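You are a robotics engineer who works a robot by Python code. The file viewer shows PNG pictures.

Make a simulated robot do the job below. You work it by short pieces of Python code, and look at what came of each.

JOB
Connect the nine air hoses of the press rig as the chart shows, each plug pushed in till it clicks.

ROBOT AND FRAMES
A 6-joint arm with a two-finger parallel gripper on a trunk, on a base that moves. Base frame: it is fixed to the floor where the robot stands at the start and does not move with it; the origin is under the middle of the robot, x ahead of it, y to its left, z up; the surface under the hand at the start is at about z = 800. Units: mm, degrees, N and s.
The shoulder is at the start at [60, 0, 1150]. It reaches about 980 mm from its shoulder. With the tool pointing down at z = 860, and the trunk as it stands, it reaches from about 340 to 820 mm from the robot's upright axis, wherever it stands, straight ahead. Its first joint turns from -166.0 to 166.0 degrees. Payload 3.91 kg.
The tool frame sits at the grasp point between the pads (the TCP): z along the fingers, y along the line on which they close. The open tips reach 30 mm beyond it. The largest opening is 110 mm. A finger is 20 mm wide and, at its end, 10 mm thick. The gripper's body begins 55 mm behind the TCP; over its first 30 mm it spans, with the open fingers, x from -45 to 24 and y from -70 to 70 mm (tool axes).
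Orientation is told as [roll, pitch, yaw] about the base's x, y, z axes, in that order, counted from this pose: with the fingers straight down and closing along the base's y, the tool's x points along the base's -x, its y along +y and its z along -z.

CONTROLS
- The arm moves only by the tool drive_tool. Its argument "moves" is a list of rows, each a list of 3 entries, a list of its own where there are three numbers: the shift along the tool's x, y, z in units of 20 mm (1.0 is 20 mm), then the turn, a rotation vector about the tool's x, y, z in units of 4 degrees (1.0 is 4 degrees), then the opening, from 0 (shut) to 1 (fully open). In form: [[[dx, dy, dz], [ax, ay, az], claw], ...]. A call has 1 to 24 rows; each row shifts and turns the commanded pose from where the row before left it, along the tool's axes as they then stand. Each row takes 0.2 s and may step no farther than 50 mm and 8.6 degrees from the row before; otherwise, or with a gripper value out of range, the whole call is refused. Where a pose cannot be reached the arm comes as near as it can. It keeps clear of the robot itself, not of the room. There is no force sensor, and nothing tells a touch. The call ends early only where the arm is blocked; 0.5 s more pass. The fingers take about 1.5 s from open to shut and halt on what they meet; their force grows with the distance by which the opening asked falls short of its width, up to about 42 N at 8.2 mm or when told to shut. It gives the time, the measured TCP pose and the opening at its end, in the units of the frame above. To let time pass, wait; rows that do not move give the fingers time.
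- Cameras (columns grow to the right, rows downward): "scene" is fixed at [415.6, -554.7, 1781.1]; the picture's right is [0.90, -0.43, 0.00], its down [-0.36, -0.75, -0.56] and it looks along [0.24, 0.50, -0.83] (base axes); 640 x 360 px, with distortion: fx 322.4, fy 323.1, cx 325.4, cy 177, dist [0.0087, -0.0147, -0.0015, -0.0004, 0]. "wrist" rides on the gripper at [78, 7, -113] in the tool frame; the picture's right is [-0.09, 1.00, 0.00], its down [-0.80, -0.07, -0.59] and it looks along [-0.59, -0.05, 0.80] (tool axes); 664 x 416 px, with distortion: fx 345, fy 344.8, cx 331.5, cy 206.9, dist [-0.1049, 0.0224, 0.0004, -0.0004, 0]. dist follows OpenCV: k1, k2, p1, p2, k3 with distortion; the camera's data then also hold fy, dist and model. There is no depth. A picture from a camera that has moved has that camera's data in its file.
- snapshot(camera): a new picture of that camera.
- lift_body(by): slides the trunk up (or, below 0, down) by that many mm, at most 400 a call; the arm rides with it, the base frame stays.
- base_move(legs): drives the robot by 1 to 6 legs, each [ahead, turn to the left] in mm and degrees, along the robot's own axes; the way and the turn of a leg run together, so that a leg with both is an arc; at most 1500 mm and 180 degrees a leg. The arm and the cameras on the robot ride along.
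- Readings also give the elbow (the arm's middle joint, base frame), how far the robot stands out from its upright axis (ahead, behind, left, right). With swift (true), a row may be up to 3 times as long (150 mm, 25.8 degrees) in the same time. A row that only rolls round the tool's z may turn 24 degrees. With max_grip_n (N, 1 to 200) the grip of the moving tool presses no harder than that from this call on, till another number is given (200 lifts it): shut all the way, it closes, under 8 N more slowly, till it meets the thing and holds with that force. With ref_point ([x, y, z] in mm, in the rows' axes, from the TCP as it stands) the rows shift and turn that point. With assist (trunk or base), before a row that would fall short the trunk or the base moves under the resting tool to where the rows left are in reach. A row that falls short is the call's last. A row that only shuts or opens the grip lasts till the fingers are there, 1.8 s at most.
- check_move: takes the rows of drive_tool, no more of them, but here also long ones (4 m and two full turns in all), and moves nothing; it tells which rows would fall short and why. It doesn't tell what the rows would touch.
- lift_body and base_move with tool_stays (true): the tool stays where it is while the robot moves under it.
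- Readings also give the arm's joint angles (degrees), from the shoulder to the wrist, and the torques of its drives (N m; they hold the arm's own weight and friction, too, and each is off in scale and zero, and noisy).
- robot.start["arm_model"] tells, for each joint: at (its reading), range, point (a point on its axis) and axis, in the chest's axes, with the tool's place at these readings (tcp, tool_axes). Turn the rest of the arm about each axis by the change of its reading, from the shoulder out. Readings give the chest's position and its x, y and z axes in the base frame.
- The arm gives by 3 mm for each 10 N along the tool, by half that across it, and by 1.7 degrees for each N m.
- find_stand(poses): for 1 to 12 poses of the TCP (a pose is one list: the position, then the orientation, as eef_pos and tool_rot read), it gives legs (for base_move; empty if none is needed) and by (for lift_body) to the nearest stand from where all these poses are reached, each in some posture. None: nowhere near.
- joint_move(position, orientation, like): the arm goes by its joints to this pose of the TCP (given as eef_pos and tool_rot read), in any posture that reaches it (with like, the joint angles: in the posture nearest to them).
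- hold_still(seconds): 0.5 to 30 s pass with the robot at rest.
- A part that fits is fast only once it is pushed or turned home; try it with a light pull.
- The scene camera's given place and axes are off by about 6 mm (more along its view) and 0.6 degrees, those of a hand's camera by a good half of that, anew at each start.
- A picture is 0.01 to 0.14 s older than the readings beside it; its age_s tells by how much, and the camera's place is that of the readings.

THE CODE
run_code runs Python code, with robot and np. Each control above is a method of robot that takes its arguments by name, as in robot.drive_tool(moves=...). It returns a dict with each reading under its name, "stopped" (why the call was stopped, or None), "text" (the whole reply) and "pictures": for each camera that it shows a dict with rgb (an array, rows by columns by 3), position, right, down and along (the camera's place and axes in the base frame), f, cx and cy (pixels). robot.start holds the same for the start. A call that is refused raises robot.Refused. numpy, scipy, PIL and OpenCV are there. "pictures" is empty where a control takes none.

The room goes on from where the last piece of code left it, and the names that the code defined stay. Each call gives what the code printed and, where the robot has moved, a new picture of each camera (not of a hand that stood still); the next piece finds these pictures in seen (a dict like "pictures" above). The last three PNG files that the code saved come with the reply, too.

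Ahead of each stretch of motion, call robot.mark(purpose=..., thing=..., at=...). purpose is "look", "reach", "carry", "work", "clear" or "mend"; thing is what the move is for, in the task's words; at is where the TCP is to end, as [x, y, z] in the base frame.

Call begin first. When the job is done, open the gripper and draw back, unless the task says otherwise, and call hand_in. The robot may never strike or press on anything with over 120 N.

Request:
begin()

```text
The code runs in /workdir/runs/start0.
clock: 0.0
eef_pos: [314.1, 291.9, 1241.4]
tool_rot: [0.0, 0.0, 0.0]
gripper_width: 109.7
joint angles: [-49.0, -1.0, 0.0, 113.1, 0.0, 67.9, 49.0]
joint torques: [1.02, -7.54, -0.08, -11.58, 0.21, -0.03, 0.05]
elbow: [80.3, 22.3, 1548.4]
trunk travel left (down, up): [-575.0, 35.0]
robot x, y, heading: [0.6, 2.1, -0.1]
stands out: [369.0, 260.0, 363.0, 263.0]
chest position: [-0.7, -0.8, 1150.8]
chest axes: [[1.0, 0.0, 0.0], [0.0, 1.0, -0.0001], [0.0, 0.0001, 1.0]]
at 0 s; pictures: scene, wrist
```

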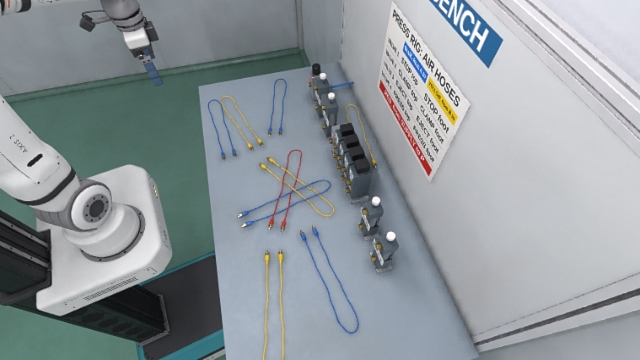

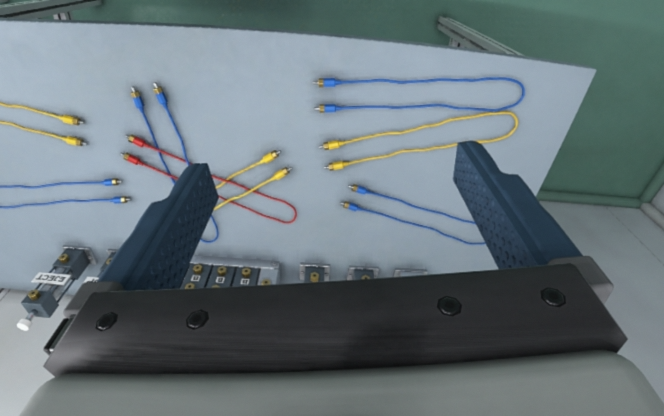

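```python
import cv2, json
from PIL import Image
S=robot.start
print(S.keys())
for k,v in S.items():
    if k not in('pictures',): print(k, v)
for c,p in S['pictures'].items():
    print(c,{k:(v if k!='rgb' else v.shape) for k,v in p.items()})
def crop(p,box,s,name):
    im=p['rgb'] if isinstance(p,dict) else p
    x0,y0,x1,y1=box
    c=cv2.resize(im[y0:y1,x0:x1],None,fx=s,fy=s,interpolation=cv2.INTER_CUBIC)
    Image.fromarray(c).save(name)
sc=S['pictures']['scene']
crop(sc,(360,0,500,200),6,'a.png')
crop(sc,(280,50,420,290),5,'b.png')
crop(sc,(190,60,420,360),4,'c.png')
```

```text
dict_keys(['stopped', 'text', 'clock', 'eef_pos', 'tool_rot', 'gripper_width', 'joint angles', 'joint torques', 'elbow', 'trunk travel left (down, up)', 'robot x, y, heading', 'stands out', 'chest position', 'chest axes', 'pictures', 'arm_model'])
stopped None
text clock: 0.0
eef_pos: [314.1, 291.9, 1241.4]
tool_rot: [0.0, 0.0, 0.0]
gripper_width: 109.7
joint angles: [-49.0, -1.0, 0.0, 113.1, 0.0, 67.9, 49.0]
joint torques: [1.02, -7.54, -0.08, -11.58, 0.21, -0.03, 0.05]
elbow: [80.3, 22.3, 1548.4]
trunk travel left (down, up): [-575.0, 35.0]
robot x, y, heading: [0.6, 2.1, -0.1]
stands out: [369.0, 260.0, 363.0, 263.0]
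chest position: [-0.7, -0.8, 1150.8]
chest axes: [[1.0, 0.0, 0.0], [0.0, 1.0, -0.0001], [0.0, 0.0001, 1.0]]
clock 0.0
eef_pos [314.1, 291.9, 1241.4]
tool_rot [0.0, 0.0, 0.0]
gripper_width 109.7
joint angles [-49.0, -1.0, 0.0, 113.1, 0.0, 67.9, 49.0]
joint torques [1.02, -7.54, -0.08, -11.58, 0.21, -0.03, 0.05]
elbow [80.3, 22.3, 1548.4]
trunk travel left (down, up) [-575.0, 35.0]
robot x, y, heading [0.6, 2.1, -0.1]
stands out [369.0, 260.0, 363.0, 263.0]
chest position [-0.7, -0.8, 1150.8]
chest axes [[1.0, 0.0, 0.0], [0.0, 1.0, -0.0001], [0.0, 0.0001, 1.0]]
arm_model {'at': [-49.02, -1.04, 0.0, 113.12, 0.0, 67.91, 49.01], 'range': [[-164.0, 164.0], [-84.0, 118.0], [0.0, 0.0], [2.0, 147.0], [-164.0, 164.0], [-115.0, 115.0], [-172.0, 172.0]], 'point': [[60.0, 0.0, -159.8], [60.0, -0.1, 0.2], [58.5, -1.7, 120.1], [80.0, 23.0, 400.8], [161.3, 116.5, 391.3], [314.2, 292.5, 296.7], [314.2, 292.5, 226.7]], 'axis': [[0.0, 0.0001, -1.0], [-0.7549, 0.6558, 0.0], [0.0, 0.0, 0.0], [-0.7549, 0.6558, 0.0], [0.6077, 0.6996, -0.3759], [-0.7549, 0.6558, 0.0], [0.0001, 0.0001, -1.0]], 'slides': [False, False, False, False, False, False, False], 'tcp': [314.2, 292.6, 91.7], 'tool_axes': [[-1.0, -0.0001, -0.0001], [-0.0001, 1.0, 0.0001], [0.0001, 0.0001, -1.0]]}
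scene {'position': array([ 415.6, -554.7, 1781.1]), 'right': array([ 0.9009, -0.434 ,  0.    ]), 'down': array([-0.3602, -0.7477, -0.5578]), 'along': array([ 0.2421,  0.5026, -0.8299]), 'f': 322.4, 'cx': 325.4, 'cy': 177.0, 'fy': 323.1, 'dist': array([ 0.0087, -0.0147, -0.0015, -0.0004,  0.    ]), 'model': 'radial', 'age_s': 0.018, 'rgb': (360, 640, 3)}
wrist {'position': array([ 236.2,  300.8, 1354.8]), 'right': array([ 8.88e-02,  9.96e-01, -5.00e-04]), 'down': array([ 0.8005, -0.0711,  0.5951]), 'along': array([ 0.5927, -0.0532, -0.8036]), 'f': 345.0, 'cx': 331.5, 'cy': 206.9, 'fy': 344.8, 'dist': array([-0.1049,  0.0224,  0.0004, -0.0004,  0.    ]), 'model': 'radial', 'age_s': 0.04, 'rgb': (416, 664, 3)}
at 0 s; pictures: a.png, b.png, c.png
```

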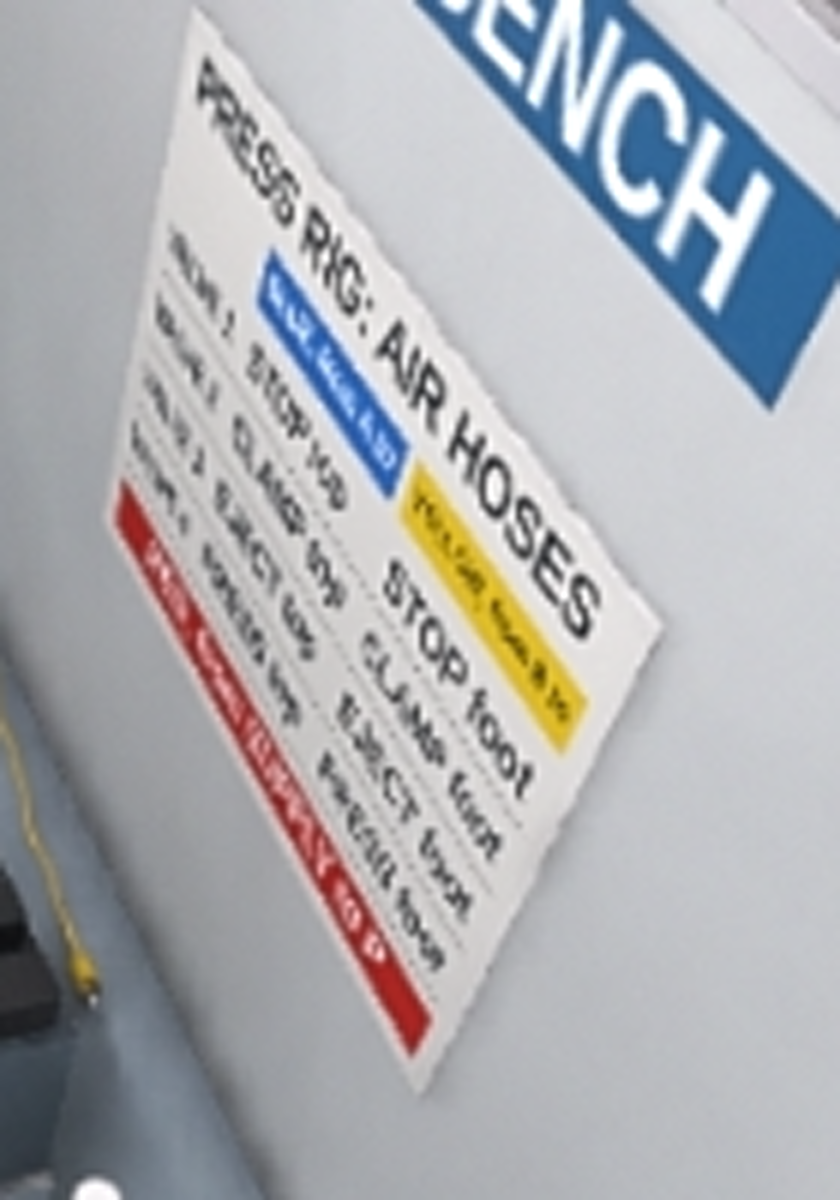

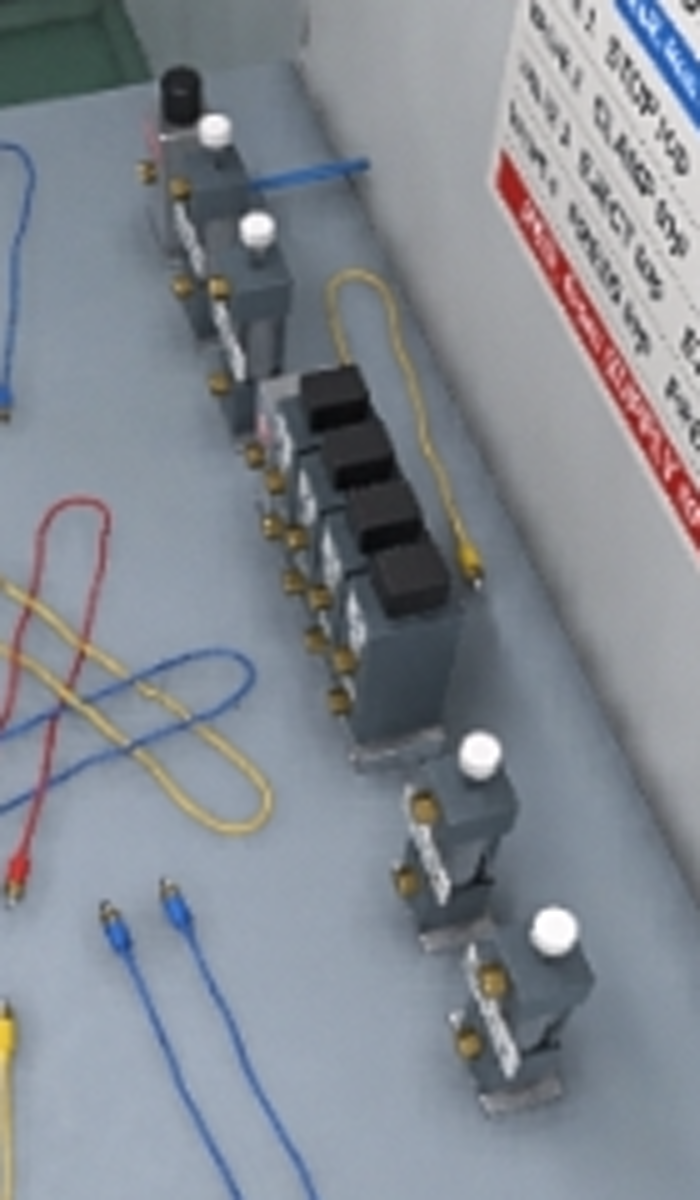

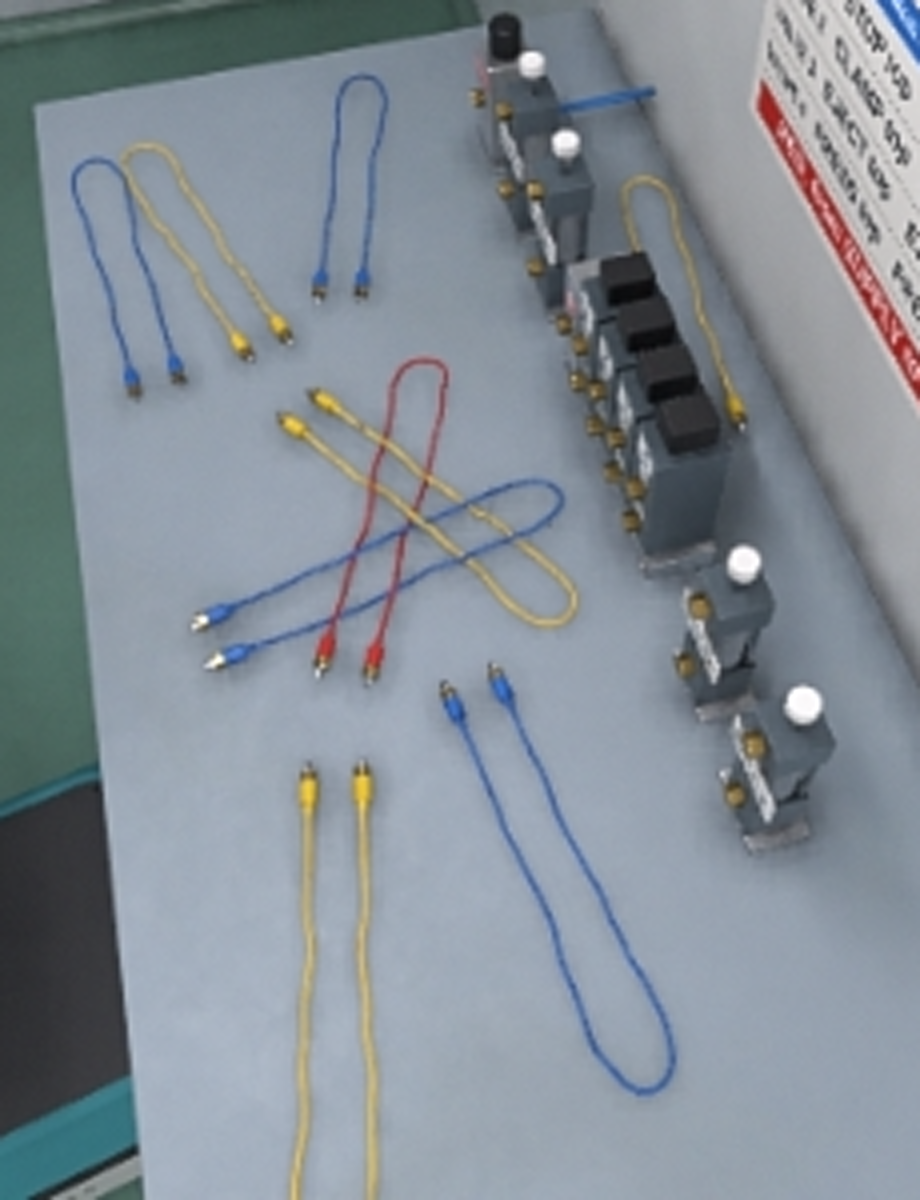

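```python
def Kof(p): return np.array([[p['f'],0,p['cx']],[0,p['fy'],p['cy']],[0,0,1.]])
def Rof(p): return np.array([p['right'],p['down'],p['along']],float)
def proj(p,P):
    P=np.asarray(P,float); sh=P.shape[:-1]
    c=(P.reshape(-1,3)-p['position'])@Rof(p).T
    x=c[:,0]/c[:,2]; y=c[:,1]/c[:,2]
    k1,k2,p1,p2,k3=p['dist']; r2=x*x+y*y
    d=1+k1*r2+k2*r2**2+k3*r2**3
    u=p['f']*(x*d+2*p1*x*y+p2*(r2+2*x*x))+p['cx']; v=p['fy']*(y*d+p1*(r2+2*y*y)+2*p2*x*y)+p['cy']
    bad=(c[:,2]<=0)|(r2>2.2); u[bad]=-1e4; v[bad]=-1e4
    return np.stack([u,v],-1).reshape(sh+(2,))
def ray(p,uv):
    uv=np.asarray(uv,float).reshape(-1,1,2)
    n=cv2.undistortPointsIter(uv,Kof(p),np.array(p['dist'],float),None,None,(3,100,1e-9)).reshape(-1,2)
    d=np.c_[n,np.ones(len(n))]@Rof(p)
    d/=np.linalg.norm(d,axis=1,keepdims=True)
    return d[0] if len(d)==1 else d
def onplane(p,uv,ax,val):
    d=np.atleast_2d(ray(p,uv)); t=(val-p['position'][ax])/d[:,ax]
    r=p['position']+d*t[:,None]
    return r[0] if len(r)==1 else r
def tri(obs):
    A=np.zeros((3,3));b=np.zeros(3)
    for p,uv in obs:
        d=ray(p,uv);M=np.eye(3)-np.outer(d,d);A+=M;b+=M@p['position']
    X=np.linalg.solve(A,b)
    return X,[np.round(proj(p,X)-uv,1) for p,uv in obs]
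def warp(p,O,U,V,w,h):
    uu,vv=np.meshgrid(np.arange(w),np.arange(h))
    P=np.array(O,float)+uu[...,None]*np.array(U,float)+vv[...,None]*np.array(V,float)
    m=proj(p,P).astype(np.float32)
    return cv2.remap(p['rgb'],m[...,0],m[...,1],cv2.INTER_CUBIC)
def top(p,x0,x1,y0,y1,z,s,name,grid=50):
    # image: right = -y, up = +x
    w=int((y1-y0)*s);h=int((x1-x0)*s)
    im=warp(p,[x1,y1,z],[0,-1/s,0],[-1/s,0,0],w,h).copy()
    if grid:
        ov=im.copy()
        for x in range(int(np.ceil(x0/grid))*grid,int(x1)+1,grid):
            r=int((x1-x)*s);cv2.line(ov,(0,r),(w,r),(255,255,255),1);cv2.putText(im,str(x),(2,r-2),0,.4,(0,0,0),1)
        for y in range(int(np.ceil(y0/grid))*grid,int(y1)+1,grid):
            c=int((y1-y)*s);cv2.line(ov,(c,0),(c,h),(255,255,255),1);cv2.putText(im,str(y),(c+2,12),0,.4,(0,0,0),1)
        im=cv2.addWeighted(im,.75,ov,.25,0)
    if name: Image.fromarray(im).save(name)
    return im
wr=S['pictures']['wrist']
top(sc,250,1000,-700,750,805,1.0,'a.png')
top(wr,250,1000,-700,750,805,1.0,'b.png')
Image.fromarray(cv2.resize(wr['rgb'][::-1,::-1],None,fx=2.2,fy=2.2,interpolation=cv2.INTER_CUBIC)).save('c.png')
for a,b in [((223.5,159),(317,83)),((235,155),(317,109)),((269.5,228.5),(128,137)),((282.5,230.5),(123,156)),((267,251.5),(84,122)),((280.5,251),(87,143)),((301,231),(122,181)),((313,226.5),(132,199))]:
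    print(tri([(sc,a),(wr,b)]))
```

```text
(array([390.08873133, 263.97466634, 821.61254586]), [array([ 0.3, -0.3]), array([-0.3, -0.9])])
(array([432.39042615, 260.10204112, 824.59388938]), [array([-0.1,  0.1]), array([0.1, 0.3])])
(array([447.07645534, -74.04897273, 819.38832801]), [array([ 0.4, -0.4]), array([-0.5, -0.9])])
(array([482.08260126, -99.25185186, 819.8582542 ]), [array([ 0.3, -0.3]), array([-0.4, -0.7])])
(array([ 412.21018602, -143.61877393,  817.52329111]), [array([ 0.2, -0.2]), array([-0.3, -0.4])])
(array([ 451.16052853, -159.51361471,  815.86431612]), [array([ 0.3, -0.3]), array([-0.4, -0.6])])
(array([ 534.78661687, -126.33928229,  818.20838338]), [array([ 0.1, -0.2]), array([-0.2, -0.3])])
(array([ 577.83839003, -126.90037685,  815.24446307]), [array([ 0.3, -0.4]), array([-0.5, -0.7])])
at 0 s; pictures: a.png, b.png, c.png
```

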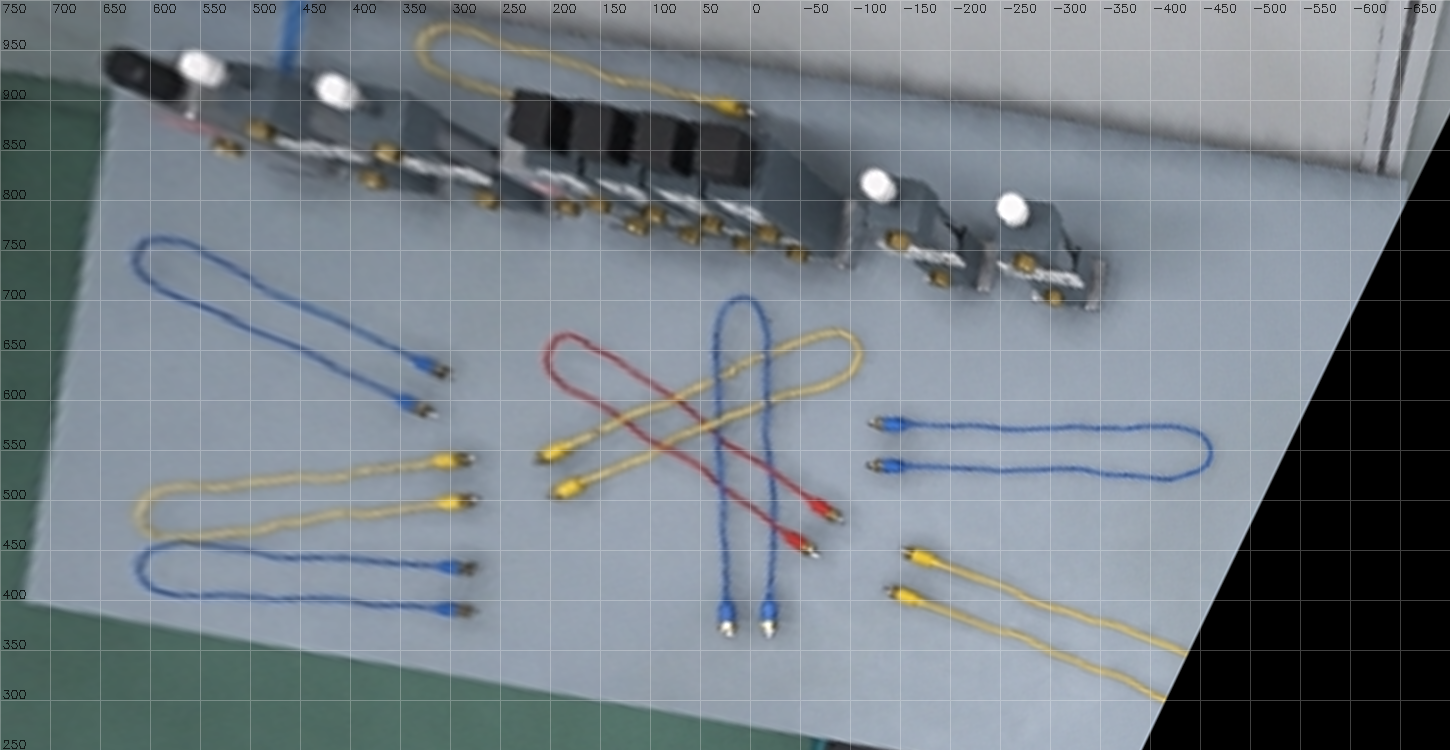

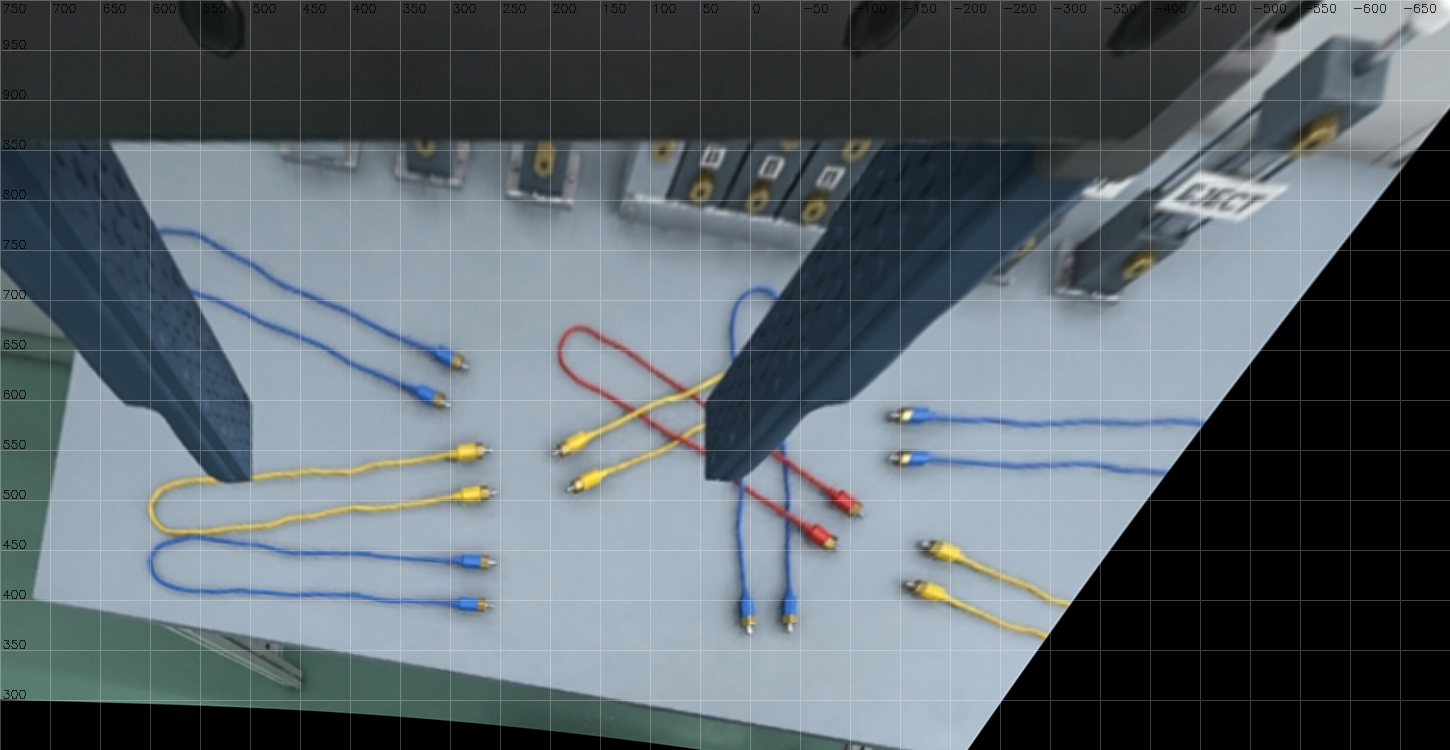

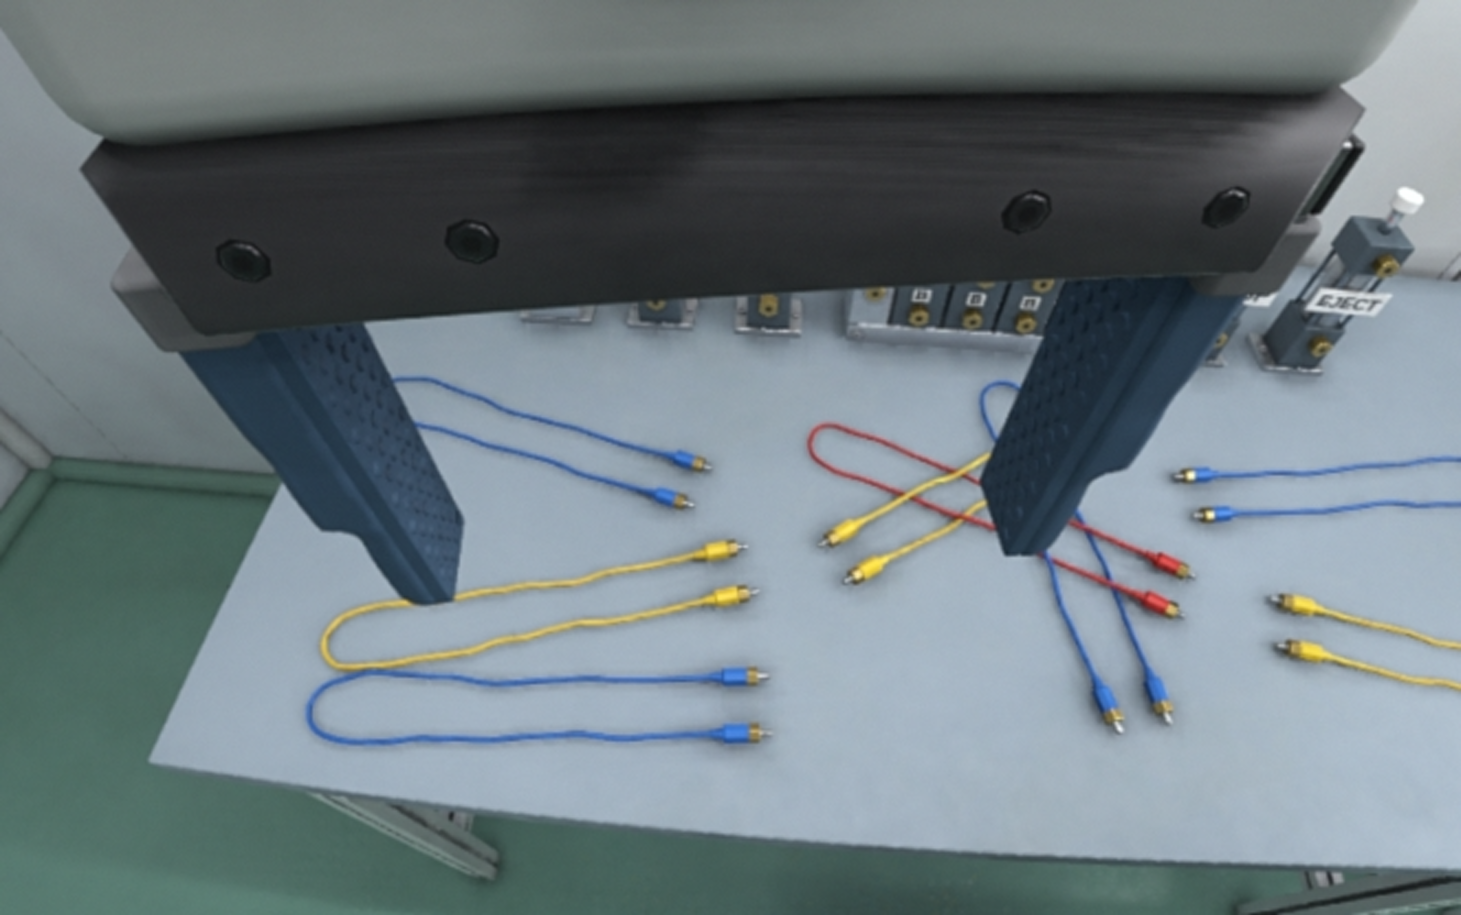

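```python
from scipy.spatial.transform import Rotation as Rot, Slerp
TH=np.radians(-9.9)
def setbench(th):
    global U,V,Z,RB,TH
    TH=th
    U=np.array([np.cos(th),np.sin(th),0]);V=np.array([-np.sin(th),np.cos(th),0]);Z=np.array([0,0,1.]);RB=np.array([U,V,Z]).T
setbench(TH)
def B(u,v,z): return u*U+v*V+z*Z
def toB(P): return np.asarray(P)@RB
def front(p,u,v0,v1,z0,z1,s,name=None):
    im=warp(p,B(u,v1,z1),-V/s,-Z/s,int((v1-v0)*s),int((z1-z0)*s))
    if name: Image.fromarray(im).save(name)
    return im
front(sc,915,-250,450,950,1400,2,'a.png')
front(sc,755,-300,620,780,1050,1.6,'b.png')
np.set_printoptions(precision=1,suppress=True,linewidth=160)
print(toB(tri([(sc,(378.3,246.3)),(wr,(34,295))])[0]),toB(tri([(sc,(373.8,259)),(wr,(62.5,257.5))])[0]),toB(tri([(sc,(390.8,236.2)),(wr,(24.5,324.5))])[0]))
print(toB(tri([(sc,(198.7,86)),(wr,(595.5,69.5))])[0]))
import inspect
print([m for m in dir(robot) if not m.startswith('_')])
```

```text
[ 731.7 -197.1  960.1] [ 730.5 -198.   860.5] [ 759.3 -196.5 1008.4]
[272.5 768.1 815.3]
['Refused', 'start']
at 0 s; pictures: a.png, b.png
```

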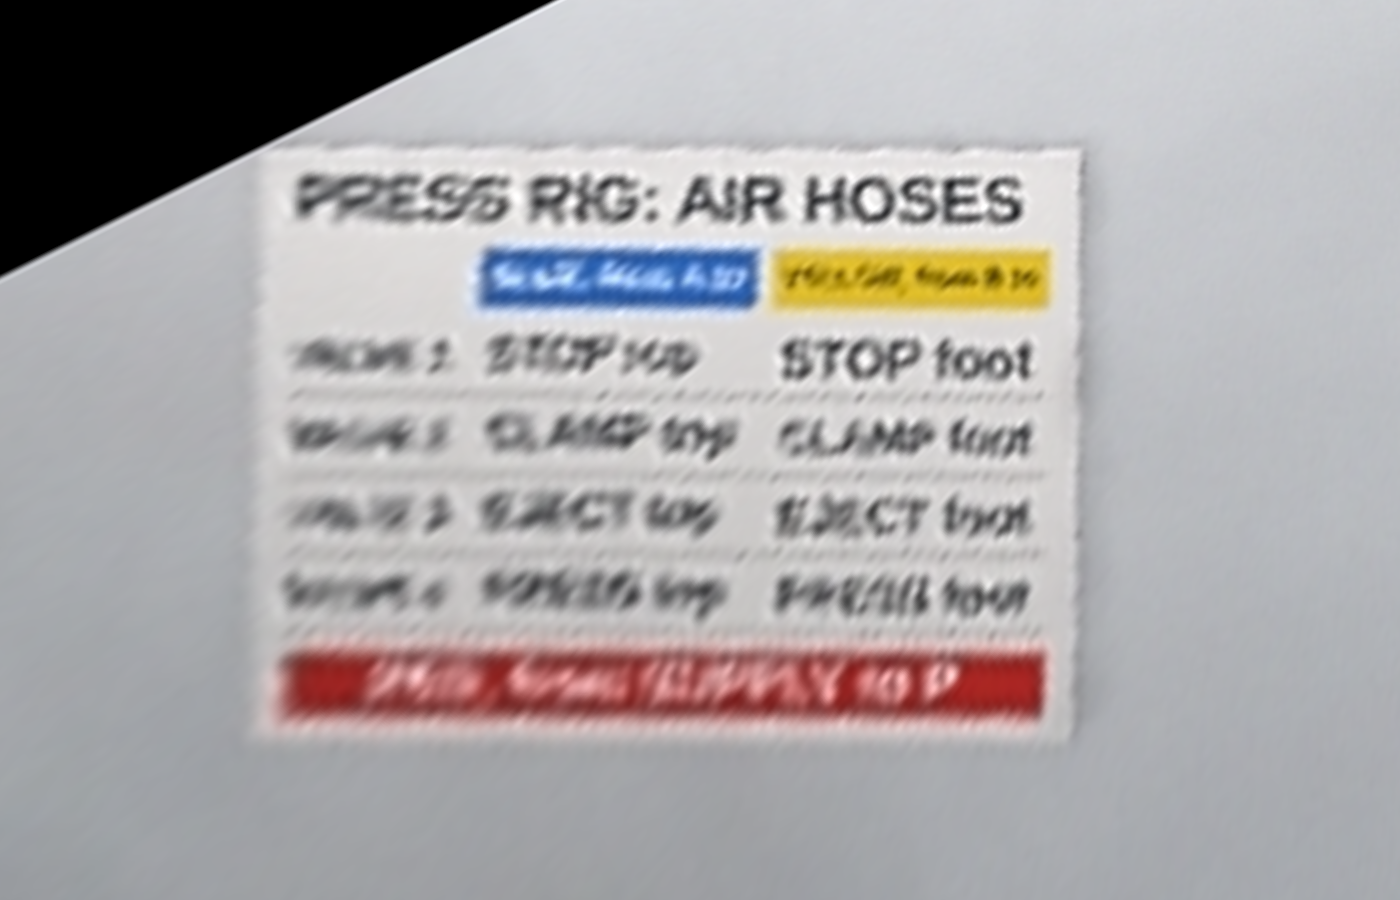

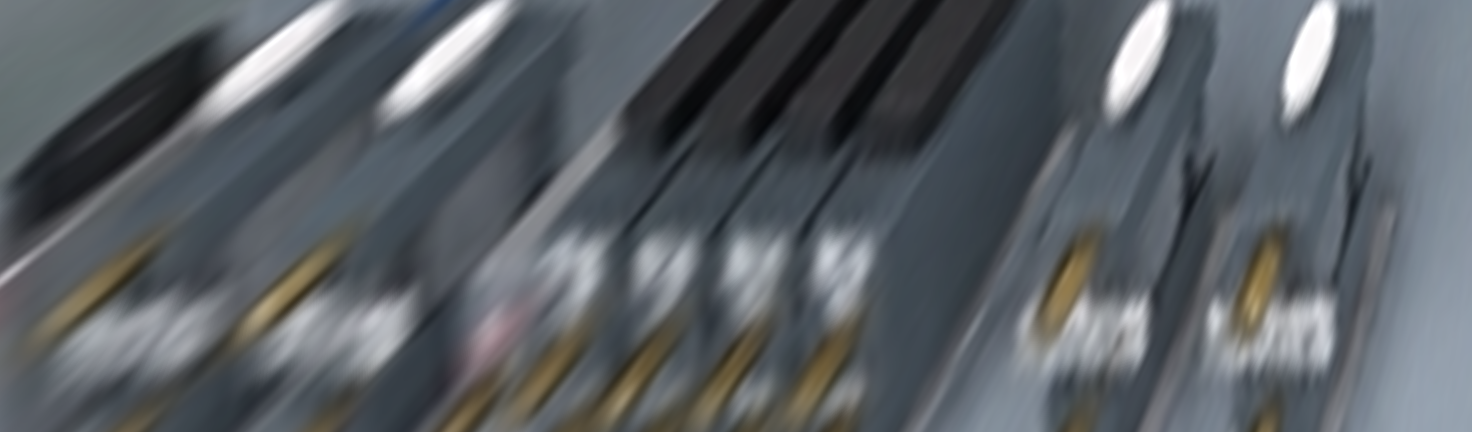

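```python
from scipy.optimize import least_squares
AM=S['arm_model']
R0=np.diag([-1.,1,-1])
def rpy2R(r): return Rot.from_euler('xyz',r,degrees=True).as_matrix()@R0
def R2rpy(R): return Rot.from_matrix(R@R0).as_euler('xyz',degrees=True)
def rv(v): return Rot.from_rotvec(np.radians(np.array(v,float))).as_matrix()
JI=[0,1,3,4,5,6]
q0=np.array(AM['at']);PT=np.array(AM['point']);AX=np.array(AM['axis']);RG=np.array(AM['range'])
def fk(q,chest=None,all=False):
    cp,cR=chest if chest is not None else CH
    R=np.eye(3);t=np.zeros(3);pts=[]
    for i in JI:
        pts.append(R@PT[i]+t)
        a=AX[i]/np.linalg.norm(AX[i]);Ri=rv(a*(q[i]-q0[i]))
        t=R@(PT[i]-Ri@PT[i])+t;R=R@Ri
    p=cR@(R@np.array(AM['tcp'])+t)+cp;Rt=cR@R@np.array(AM['tool_axes']).T
    if all: return p,Rt,[cR@x+cp for x in pts]
    return p,Rt
CH=(np.array(S['chest position']),np.array(S['chest axes']).T)
def ik(p,R,qi,chest=None):
    def f(x):
        q=np.zeros(7);q[JI]=x;pp,RR=fk(q,chest)
        return np.r_[pp-p,Rot.from_matrix(RR@R.T).as_rotvec()*300]
    r=least_squares(f,np.clip(np.array(qi,float)[JI],RG[JI,0]+.01,RG[JI,1]-.01),bounds=(RG[JI,0],RG[JI,1]),max_nfev=60)
    q=np.zeros(7);q[JI]=r.x
    return q,np.linalg.norm(r.fun)
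def TR(yaw,pitch,roll=0):
    # yaw relative to bench u; pitch>0: fingers lean towards the heading
    return rv([0,0,np.degrees(TH)+yaw])@rv([roll,0,0])@rv([0,-pitch,0])@R0
print(fk(q0))
for dz in (0,-100,-150,-200):
    ch=(CH[0]+[0,0,dz],CH[1]);print('dz',dz)
    for nm,p,R in [('look',B(400,130,1166),TR(0,49.5)),('portR',B(690,-197,875),TR(0,30)),('portL',B(690,560,920),TR(0,30)),('portLtop',B(690,450,975),TR(0,30)),
        ('Lblue',np.array([395,290,835.]),TR(-80,30)),('Cblue',np.array([395,10,835.]),TR(190,30)),('Cblue-',np.array([395,10,835.]),TR(-170,30)),('Ryel',np.array([410,-170,835.]),TR(80,30)),('red',np.array([460,-60,835.]),TR(-115,30)),('Cyel',np.array([520,160,835.]),TR(120,30))]:
        q,e=ik(p,R,[-10,20,0,100,0,50,0],ch);print(nm,q,round(e,1))
for z in (950,990):
  print([np.round(onplane(sc,uv,2,z)) for uv in [(135,165),(157,182),(170,250),(60,312),(37,300)]])
print([np.round(toB(onplane(sc,uv,2,812))) for uv in [(374,163),(351,104),(347,108),(357,108),(338.5,62),(478,358),(400,200),(369,199),(350.5,202.5)]])
```

```text
(array([ 313.5,  291.8, 1242.5]), array([[-1., -0.,  0.],
       [-0.,  1.,  0.],
       [-0.,  0., -1.]]))
dz 0
look [-23.3 -11.9   0.  147.  -83.5  24.9 106.8] 21.7
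portR [  31.2   54.5    0.    95.  -101.7  -10.7   83.2] 0.0
portL [-36.3  80.5   0.   28.  -26.9  52.8  59.1] 0.0
portLtop [-29.9  58.4   0.   65.6 -32.5  36.6  62.9] 0.0
Lblue [-49.6  55.6   0.  103.8 -26.2  47.4 161.9] 0.0
Cblue [  -3.5   51.4    0.   118.8   -3.    39.5 -172. ] 24.0
Cblue- [  -3.5   51.4    0.   118.8   -3.    39.5 -172. ] 24.0
Ryel [  40.    50.6    0.   122.9   60.1   32.8 -168.6] 0.0
red [ -3.1  52.5   0.  114.6 -38.5  39.2 163.8] 0.0
Cyel [  -7.4   54.6    0.   107.    52.3   38.  -150.1] 0.0
dz -100
look [-23.1 -23.7   0.  140.5 -54.9  30.4  73.7] 0.0
portR [ 31.2  43.7   0.   96.9  43.6  15.3 -61.3] 0.0
portL [-36.3  72.8   0.   28.5 -24.8  59.4  55.3] 0.0
portLtop [-29.9  51.3   0.   63.1 -26.9  44.9  55.6] 0.0
Lblue [-49.6  43.3   0.  107.2 -23.2  55.5 157.1] 0.0
Cblue [  -3.8   37.3    0.   122.3   -2.2   50.1 -172. ] 26.2
Cblue- [  -3.8   37.3    0.   122.3   -2.2   50.1 -172. ] 26.2
Ryel [  40.    35.7    0.   126.6   47.7   39.4 -153.3] 0.0
red [ -3.1  38.9   0.  118.1 -32.4  47.4 155.3] 0.0
Cyel [  -7.4   42.     0.   110.5   44.4   44.2 -139.6] 0.0
dz -150
look [-23.1 -26.2   0.  134.  -44.4  36.3  61.2] 0.0
portR [ 31.2  38.9   0.   96.3  33.1  19.5 -50.2] 0.0
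portL [-36.3  71.7   0.   23.  -23.4  65.4  52.2] 0.0
portLtop [-29.9  48.8   0.   59.9 -24.7  50.   52.2] 0.0
Lblue [-49.6  37.7   0.  107.4 -21.9  60.5 154.7] 0.0
Cblue [  -4.    30.7    0.   122.5   -1.7   56.6 -172. ] 27.2
Cblue- [  -4.    30.7    0.   122.5   -1.7   56.6 -172. ] 27.2
Ryel [  40.    28.7    0.   126.8   42.3   44.2 -146.1] 0.0
red [ -3.1  32.6   0.  118.4 -29.7  52.6 151.2] 0.0
Cyel [  -7.4   36.1    0.   110.7   40.8   48.3 -134.4] 0.0
dz -200
look [-23.1 -27.3   0.  126.9 -37.8  42.5  52.7] 0.0
portR [ 31.2  34.6   0.   94.9  26.   24.5 -42.7] 0.0
portL [-36.2  73.7   0.   11.2 -22.   74.   48.2] 3.1
portLtop [-29.9  47.2   0.   55.3 -22.7  55.8  49. ] 0.0
Lblue [-49.5  32.5   0.  106.7 -20.9  65.9 152.3] 0.0
Cblue [  -4.1   24.5    0.   121.7   -1.3   63.6 -172. ] 28.0
Cblue- [  -4.1   24.5    0.   121.7   -1.3   63.6 -172. ] 28.0
Ryel [  40.    22.1    0.   126.1   37.9   49.8 -139.7] 0.0
red [ -3.1  26.7   0.  117.6 -27.6  58.4 147.4] 0.0
Cyel [  -7.4   30.8    0.   110.    37.6   53.  -129.5] 0.0
[array([133., 252., 950.]), array([184., 156., 950.]), array([178., -83., 950.]), array([ -95., -128.,  950.]), array([-147.,  -73.,  950.])]
[array([146., 213., 990.]), array([196., 122., 990.]), array([ 190., -106.,  990.]), array([ -70., -149.,  990.]), array([-120.,  -96.,  990.])]
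[array([874., 163., 812.]), array([889., 482., 812.]), array([866., 464., 812.]), array([906., 452., 812.]), array([921., 766., 812.]), array([ 913., -510.,  812.]), array([904., -11., 812.]), array([803.,  22., 812.]), array([737.,  27., 812.])]
at 0 s; pictures: none, as the robot has not moved
```

```python
from scipy.ndimage import gaussian_filter1d
ST={'r':S,'open':1.0}
PICS=[]
def upd(r):
    global CH
    ST['r']=r
    if 'chest position' in r: CH=(np.array(r['chest position']),np.array(r['chest axes']).T)
    return r
def cur():
    r=ST['r'];return np.array(r['eef_pos'],float),rpy2R(r['tool_rot'])
def show():
    r=ST['r'];p,R=cur()
    print('t',r['clock'],'stop',r['stopped'],'B',toB(p),'rot',r['tool_rot'],'w',r['gripper_width'],'q',r['joint angles'],'tq',r['joint torques'])
def snap(tag=''):
    r=robot.snapshot(camera='wrist');p=dict(r['pictures']['wrist'])
    if 'eef_pos' in r: upd({**ST['r'],**{k:v for k,v in r.items() if k!='stopped'}})
    p['tcp'],p['R']=cur();p['tag']=tag;p['w']=ST['r']['gripper_width'];PICS.append(p);return p
def snaps(): return robot.snapshot(camera='scene')['pictures']['scene']
def plan(wps,start=None,vmax=42,wmax=7.5,blend=0.8,ramp=True):
    # wps: list of (p,R,opening or None[,vmax]); returns list of poses, one per row
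    p0,Ra=start if start is not None else cur();o0=ST['open']
    Ps=[p0];Rs=[Ra];Os=[o0];T=[0]
    for w in wps:
        p,R,o=w[:3];vm=w[3] if len(w)>3 else vmax
        p=np.array(p,float);o=Os[-1] if o is None else o
        d=max(np.linalg.norm(p-Ps[-1])/vm,np.degrees(Rot.from_matrix(Rs[-1].T@R).magnitude())/wmax,1e-3)
        Ps.append(p);Rs.append(R);Os.append(o);T.append(T[-1]+d)
    T=np.array(T);dt=0.05;pad=2*blend if ramp else 0
    n=int(np.ceil(T[-1]+2*pad*0.75));tt=np.linspace(-pad,T[-1]+pad,max(int((T[-1]+2*pad)/dt),5))
    tc=np.clip(tt,0,T[-1]);P=np.array([np.interp(tc,T,np.array(Ps)[:,i]) for i in range(3)]).T
    Q=Slerp(T,Rot.from_matrix(Rs))(tc).as_quat()
    for i in range(1,len(Q)):
        if Q[i]@Q[i-1]<0:Q[i]*=-1
    O=np.interp(tc,T,Os)
    if ramp:
        P=gaussian_filter1d(P,blend/dt*.8,axis=0,mode='nearest');Q=gaussian_filter1d(Q,blend/dt*.8,axis=0,mode='nearest')
    ts=np.linspace(-pad*.75,T[-1]+pad*.75,max(n,1)+1)[1:]
    out=[]
    for t in ts:
        i=min(np.searchsorted(tt,t),len(tt)-1);out.append((P[i],Rot.from_quat(Q[i]).as_matrix(),O[i]))
    out[-1]=(Ps[-1],Rs[-1],Os[-1])
    return (p0,Ra),out
def torows(st,poses):
    p,R=st;rows=[]
    for pp,RR,o in poses:
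        rows.append([(R.T@(pp-p)/20).tolist(),(np.degrees(Rot.from_matrix(R.T@RR).as_rotvec())/4).tolist(),float(np.clip(o,0,1))]);p,R=pp,RR
    return rows
def simq(poses,verbose=False):
    q=np.array(ST['r']['joint angles']);Qs=[];E=[]
    for p,R,o in poses:
        q,e=ik(p,R,q);Qs.append(q);E.append(e)
        if verbose: print(toB(p),q,round(e,1))
    Qs=np.array(Qs);print('n',len(poses),'maxerr',round(max(E),1),'qmin',Qs.min(0),'qmax',Qs.max(0),'end',Qs[-1],'maxstep',np.abs(np.diff(Qs,axis=0)).max().round(1) if len(Qs)>1 else 0)
    return max(E)
def go(wps,dry=False,kw={},**k):
    st,poses=plan(wps,**k)
    e=simq(poses)
    if dry: return poses
    if e>2: raise Exception('unreachable')
    rows=torows(st,poses)
    n=int(np.ceil(len(rows)/24));m=int(np.ceil(len(rows)/n))
    for i in range(0,len(rows),m):
        r=upd(robot.drive_tool(moves=rows[i:i+m],**kw));ST['open']=rows[min(i+m,len(rows))-1][2]
        if r['stopped']: print('STOPPED',r['text']);break
    ST['cmd']=poses[-1][:2]
    p,R=cur();print('err',toB(p-poses[-1][0]),np.degrees(Rot.from_matrix(R@poses[-1][1].T).as_rotvec()));show()
    return r
def big(p,name,s=2.2): Image.fromarray(cv2.resize(p['rgb'][::-1,::-1],None,fx=s,fy=s,interpolation=cv2.INTER_CUBIC)).save(name)
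wr=dict(wr);wr['tcp'],wr['R']=cur();wr['tag']='start';wr['w']=109.7;PICS.append(wr)
L=B(400,135,1095)
robot.mark(purpose='look',thing='chart and port labels of the press rig',at=L.tolist())
upd(robot.lift_body(by=-150));show();p1=snap('lift')
go([(L,TR(0,54),None)]);p2=snap('look')
big(p1,'a.png');big(p2,'b.png')
```

```text
t 2.4 stop None B [ 259.   343.2 1092.6] rot [0.0, 0.0, 0.0] w 109.7 q [-49.0, -1.0, 0.0, 113.0, 0.0, 68.0, 49.0] tq [1.12, -7.25, -0.03, -11.24, 0.27, -0.13, 0.05]
n 10 maxerr 0.0 qmin [-49.  -22.4   0.  113.7 -73.8  29.4  49.6] qmax [-25.7  -1.8   0.  145.2  -1.1  67.3  94.3] end [-25.7 -22.4   0.  145.2 -73.8  29.4  94.3] maxstep 12.9
err [ 0.8 -0.1 -1.1] [0.1 0.1 0.1]
t 4.9 stop None B [ 400.8  134.9 1093.9] rot [0.2, -53.9, -10.0] w 109.7 q [-25.3, -22.3, 0.0, 145.3, -74.3, 28.8, 94.7] tq [1.34, -1.61, -0.17, -12.08, -0.21, 0.12, 0.01]
at 5 s; pictures: scene, wrist, a.png, b.png
```

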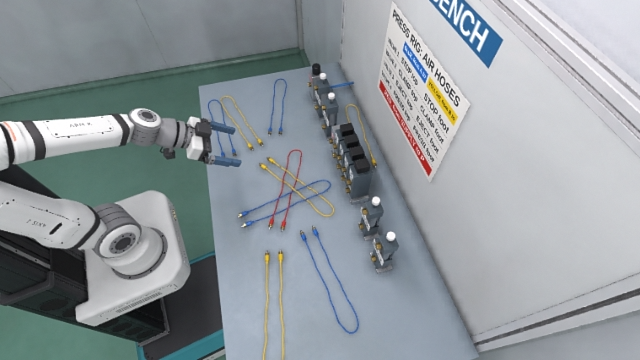

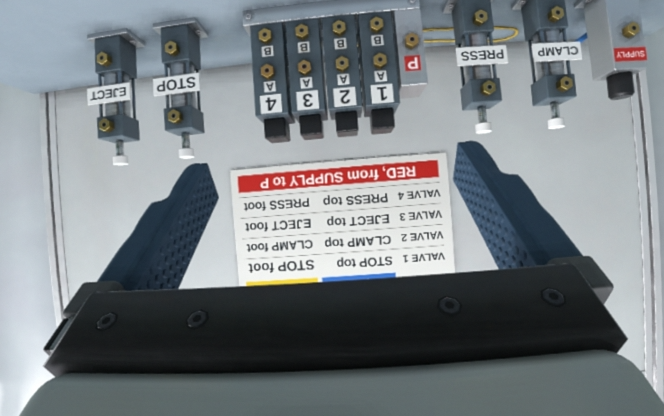

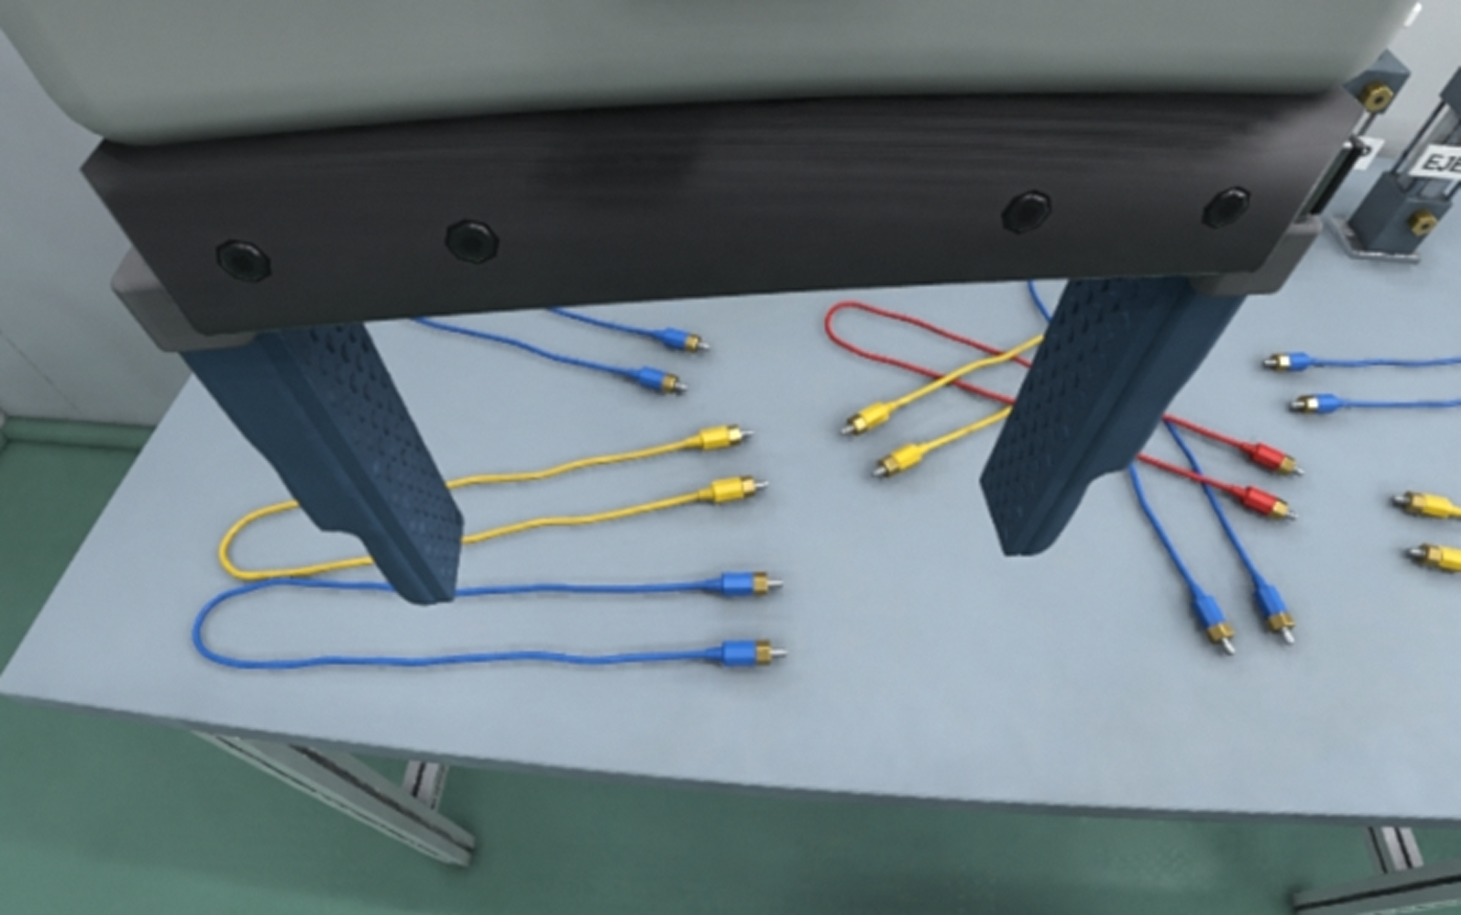

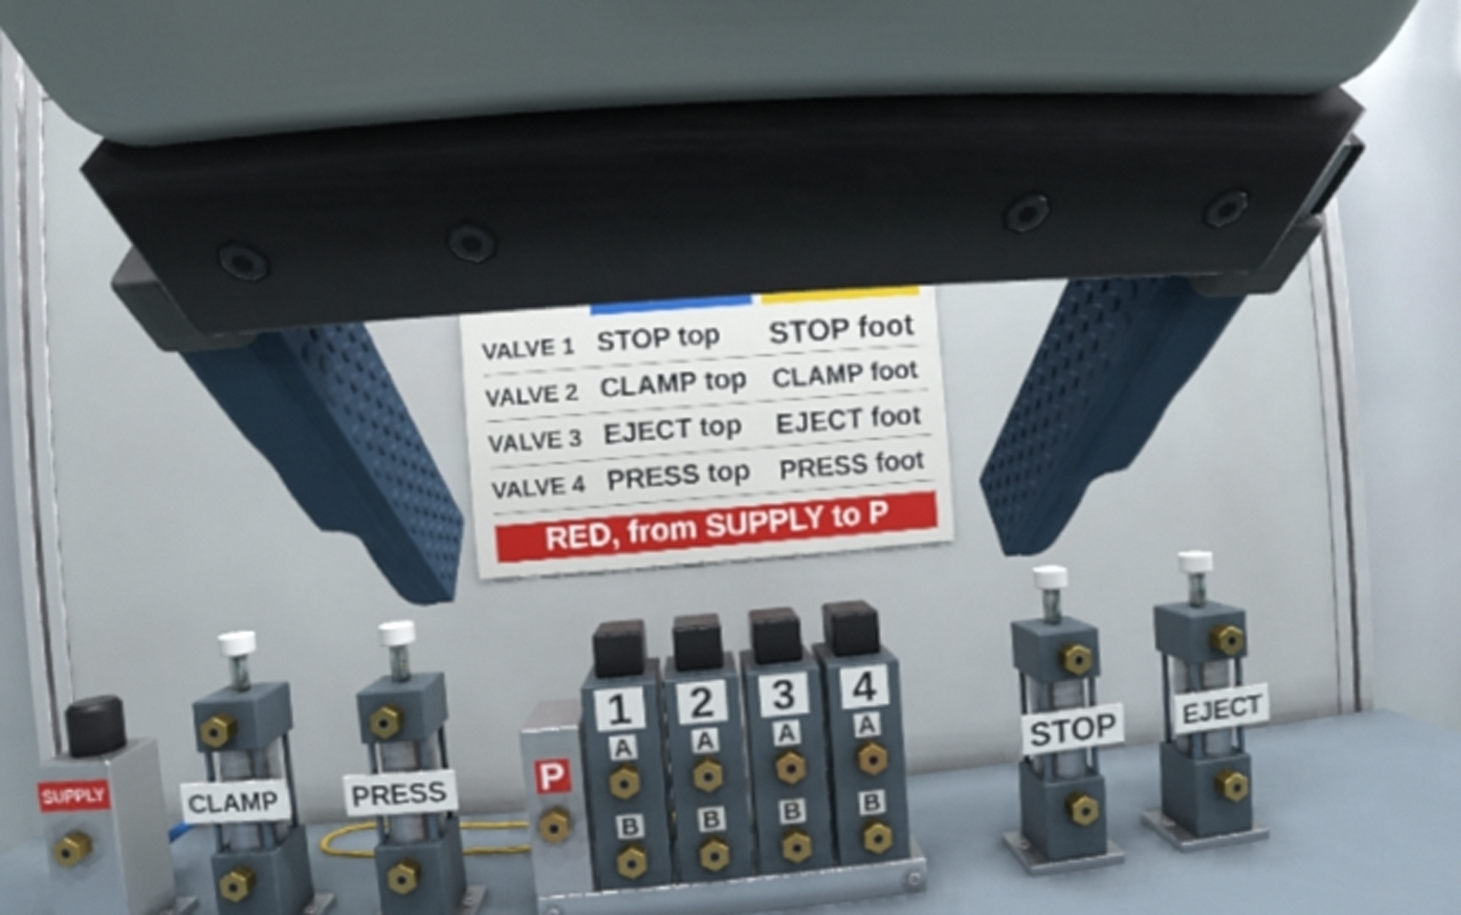

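```python
def unflip(x,y,s=2.2): return np.array([663-((x+.5)/s-.5),415-((y+.5)/s-.5)])
def holec(p,uv,r=4):
    im=p['rgb'].astype(float);g=im[...,0]+im[...,1]
    uv=np.array(uv,float)
    for it in range(4):
        x0,y0=np.round(uv).astype(int);R_=int(r+2)
        ys,xs=np.mgrid[max(y0-R_,0):min(y0+R_+1,g.shape[0]),max(x0-R_,0):min(x0+R_+1,g.shape[1])]
        d=np.hypot(xs-uv[0],ys-uv[1]);G=g[ys,xs];m=d<=r
        lo=G[m].min();hi=np.percentile(G[m],75);w=np.clip((lo+.7*(hi-lo)-G),0,None)*m
        uv=np.array([(w*xs).sum(),(w*ys).sum()])/w.sum()
    return uv
pl={'SUP':(68,848),'CLt':(215,732),'CLf':(233,885),'PRt':(384,722),'PRf':(401,879),'P':(553,828),'1A':(624,783),'2A':(708,776),'3A':(790,768),'4A':(873,760),'1B':(631,863),'2B':(714,856),'3B':(797,847),'4B':(878,838),'STt':(1079,659),'STf':(1085,810),'EJt':(1231,640),'EJf':(1237,787)}
o2={k:holec(p2,unflip(*v),3.5) for k,v in pl.items()}
for k,v in o2.items():
    P=toB(p2['position']);d=toB(ray(p2,v));print(k,v,P+d*(731-P[0])/d[0])
crop(wr,(0,220,440,345),3.3,'a.png')
Image.fromarray(cv2.resize(p2['rgb'][::-1,::-1][240:,:335],None,fx=4.4,fy=4.4,interpolation=cv2.INTER_CUBIC)).save('b.png')
top(p1,300,700,-200,400,820,2.4,'c.png')
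```

```text
SUP [633.6  27.4] [731.  569.5 876.2]
CLt [566.4  82.3] [731.  458.1 951.5]
CLf [557.5  11.9] [731.  457.9 849.3]
PRt [489.2  86.5] [731.  346.7 951.7]
PRf [480.9  15.3] [731.  346.4 849.5]
P [411.7  38.6] [731.  246.3 877.1]
1A [379.8  58.9] [731.  199.9 902.5]
2A [341.6  62.3] [731.  147.3 902.7]
3A [303.7  66. ] [731.   94.8 902.9]
4A [266.5  69.9] [731.   42.4 902.9]
1B [376.4  22.6] [731.  199.8 850.1]
2B [338.6  26. ] [731.  147.2 850.2]
3B [301.2  29.9] [731.   94.8 850.4]
4B [264.2  34. ] [731.   42.3 850.5]
STt [173.  115.3] [731.  -97.5 952.8]
STf [169.8  46.6] [731.  -97.8 850.9]
EJt [103.5 124.2] [ 731.  -208.   953.2]
EJf [101.   57.4] [ 731.  -208.5  851.2]
at 5 s; pictures: a.png, b.png, c.png
```

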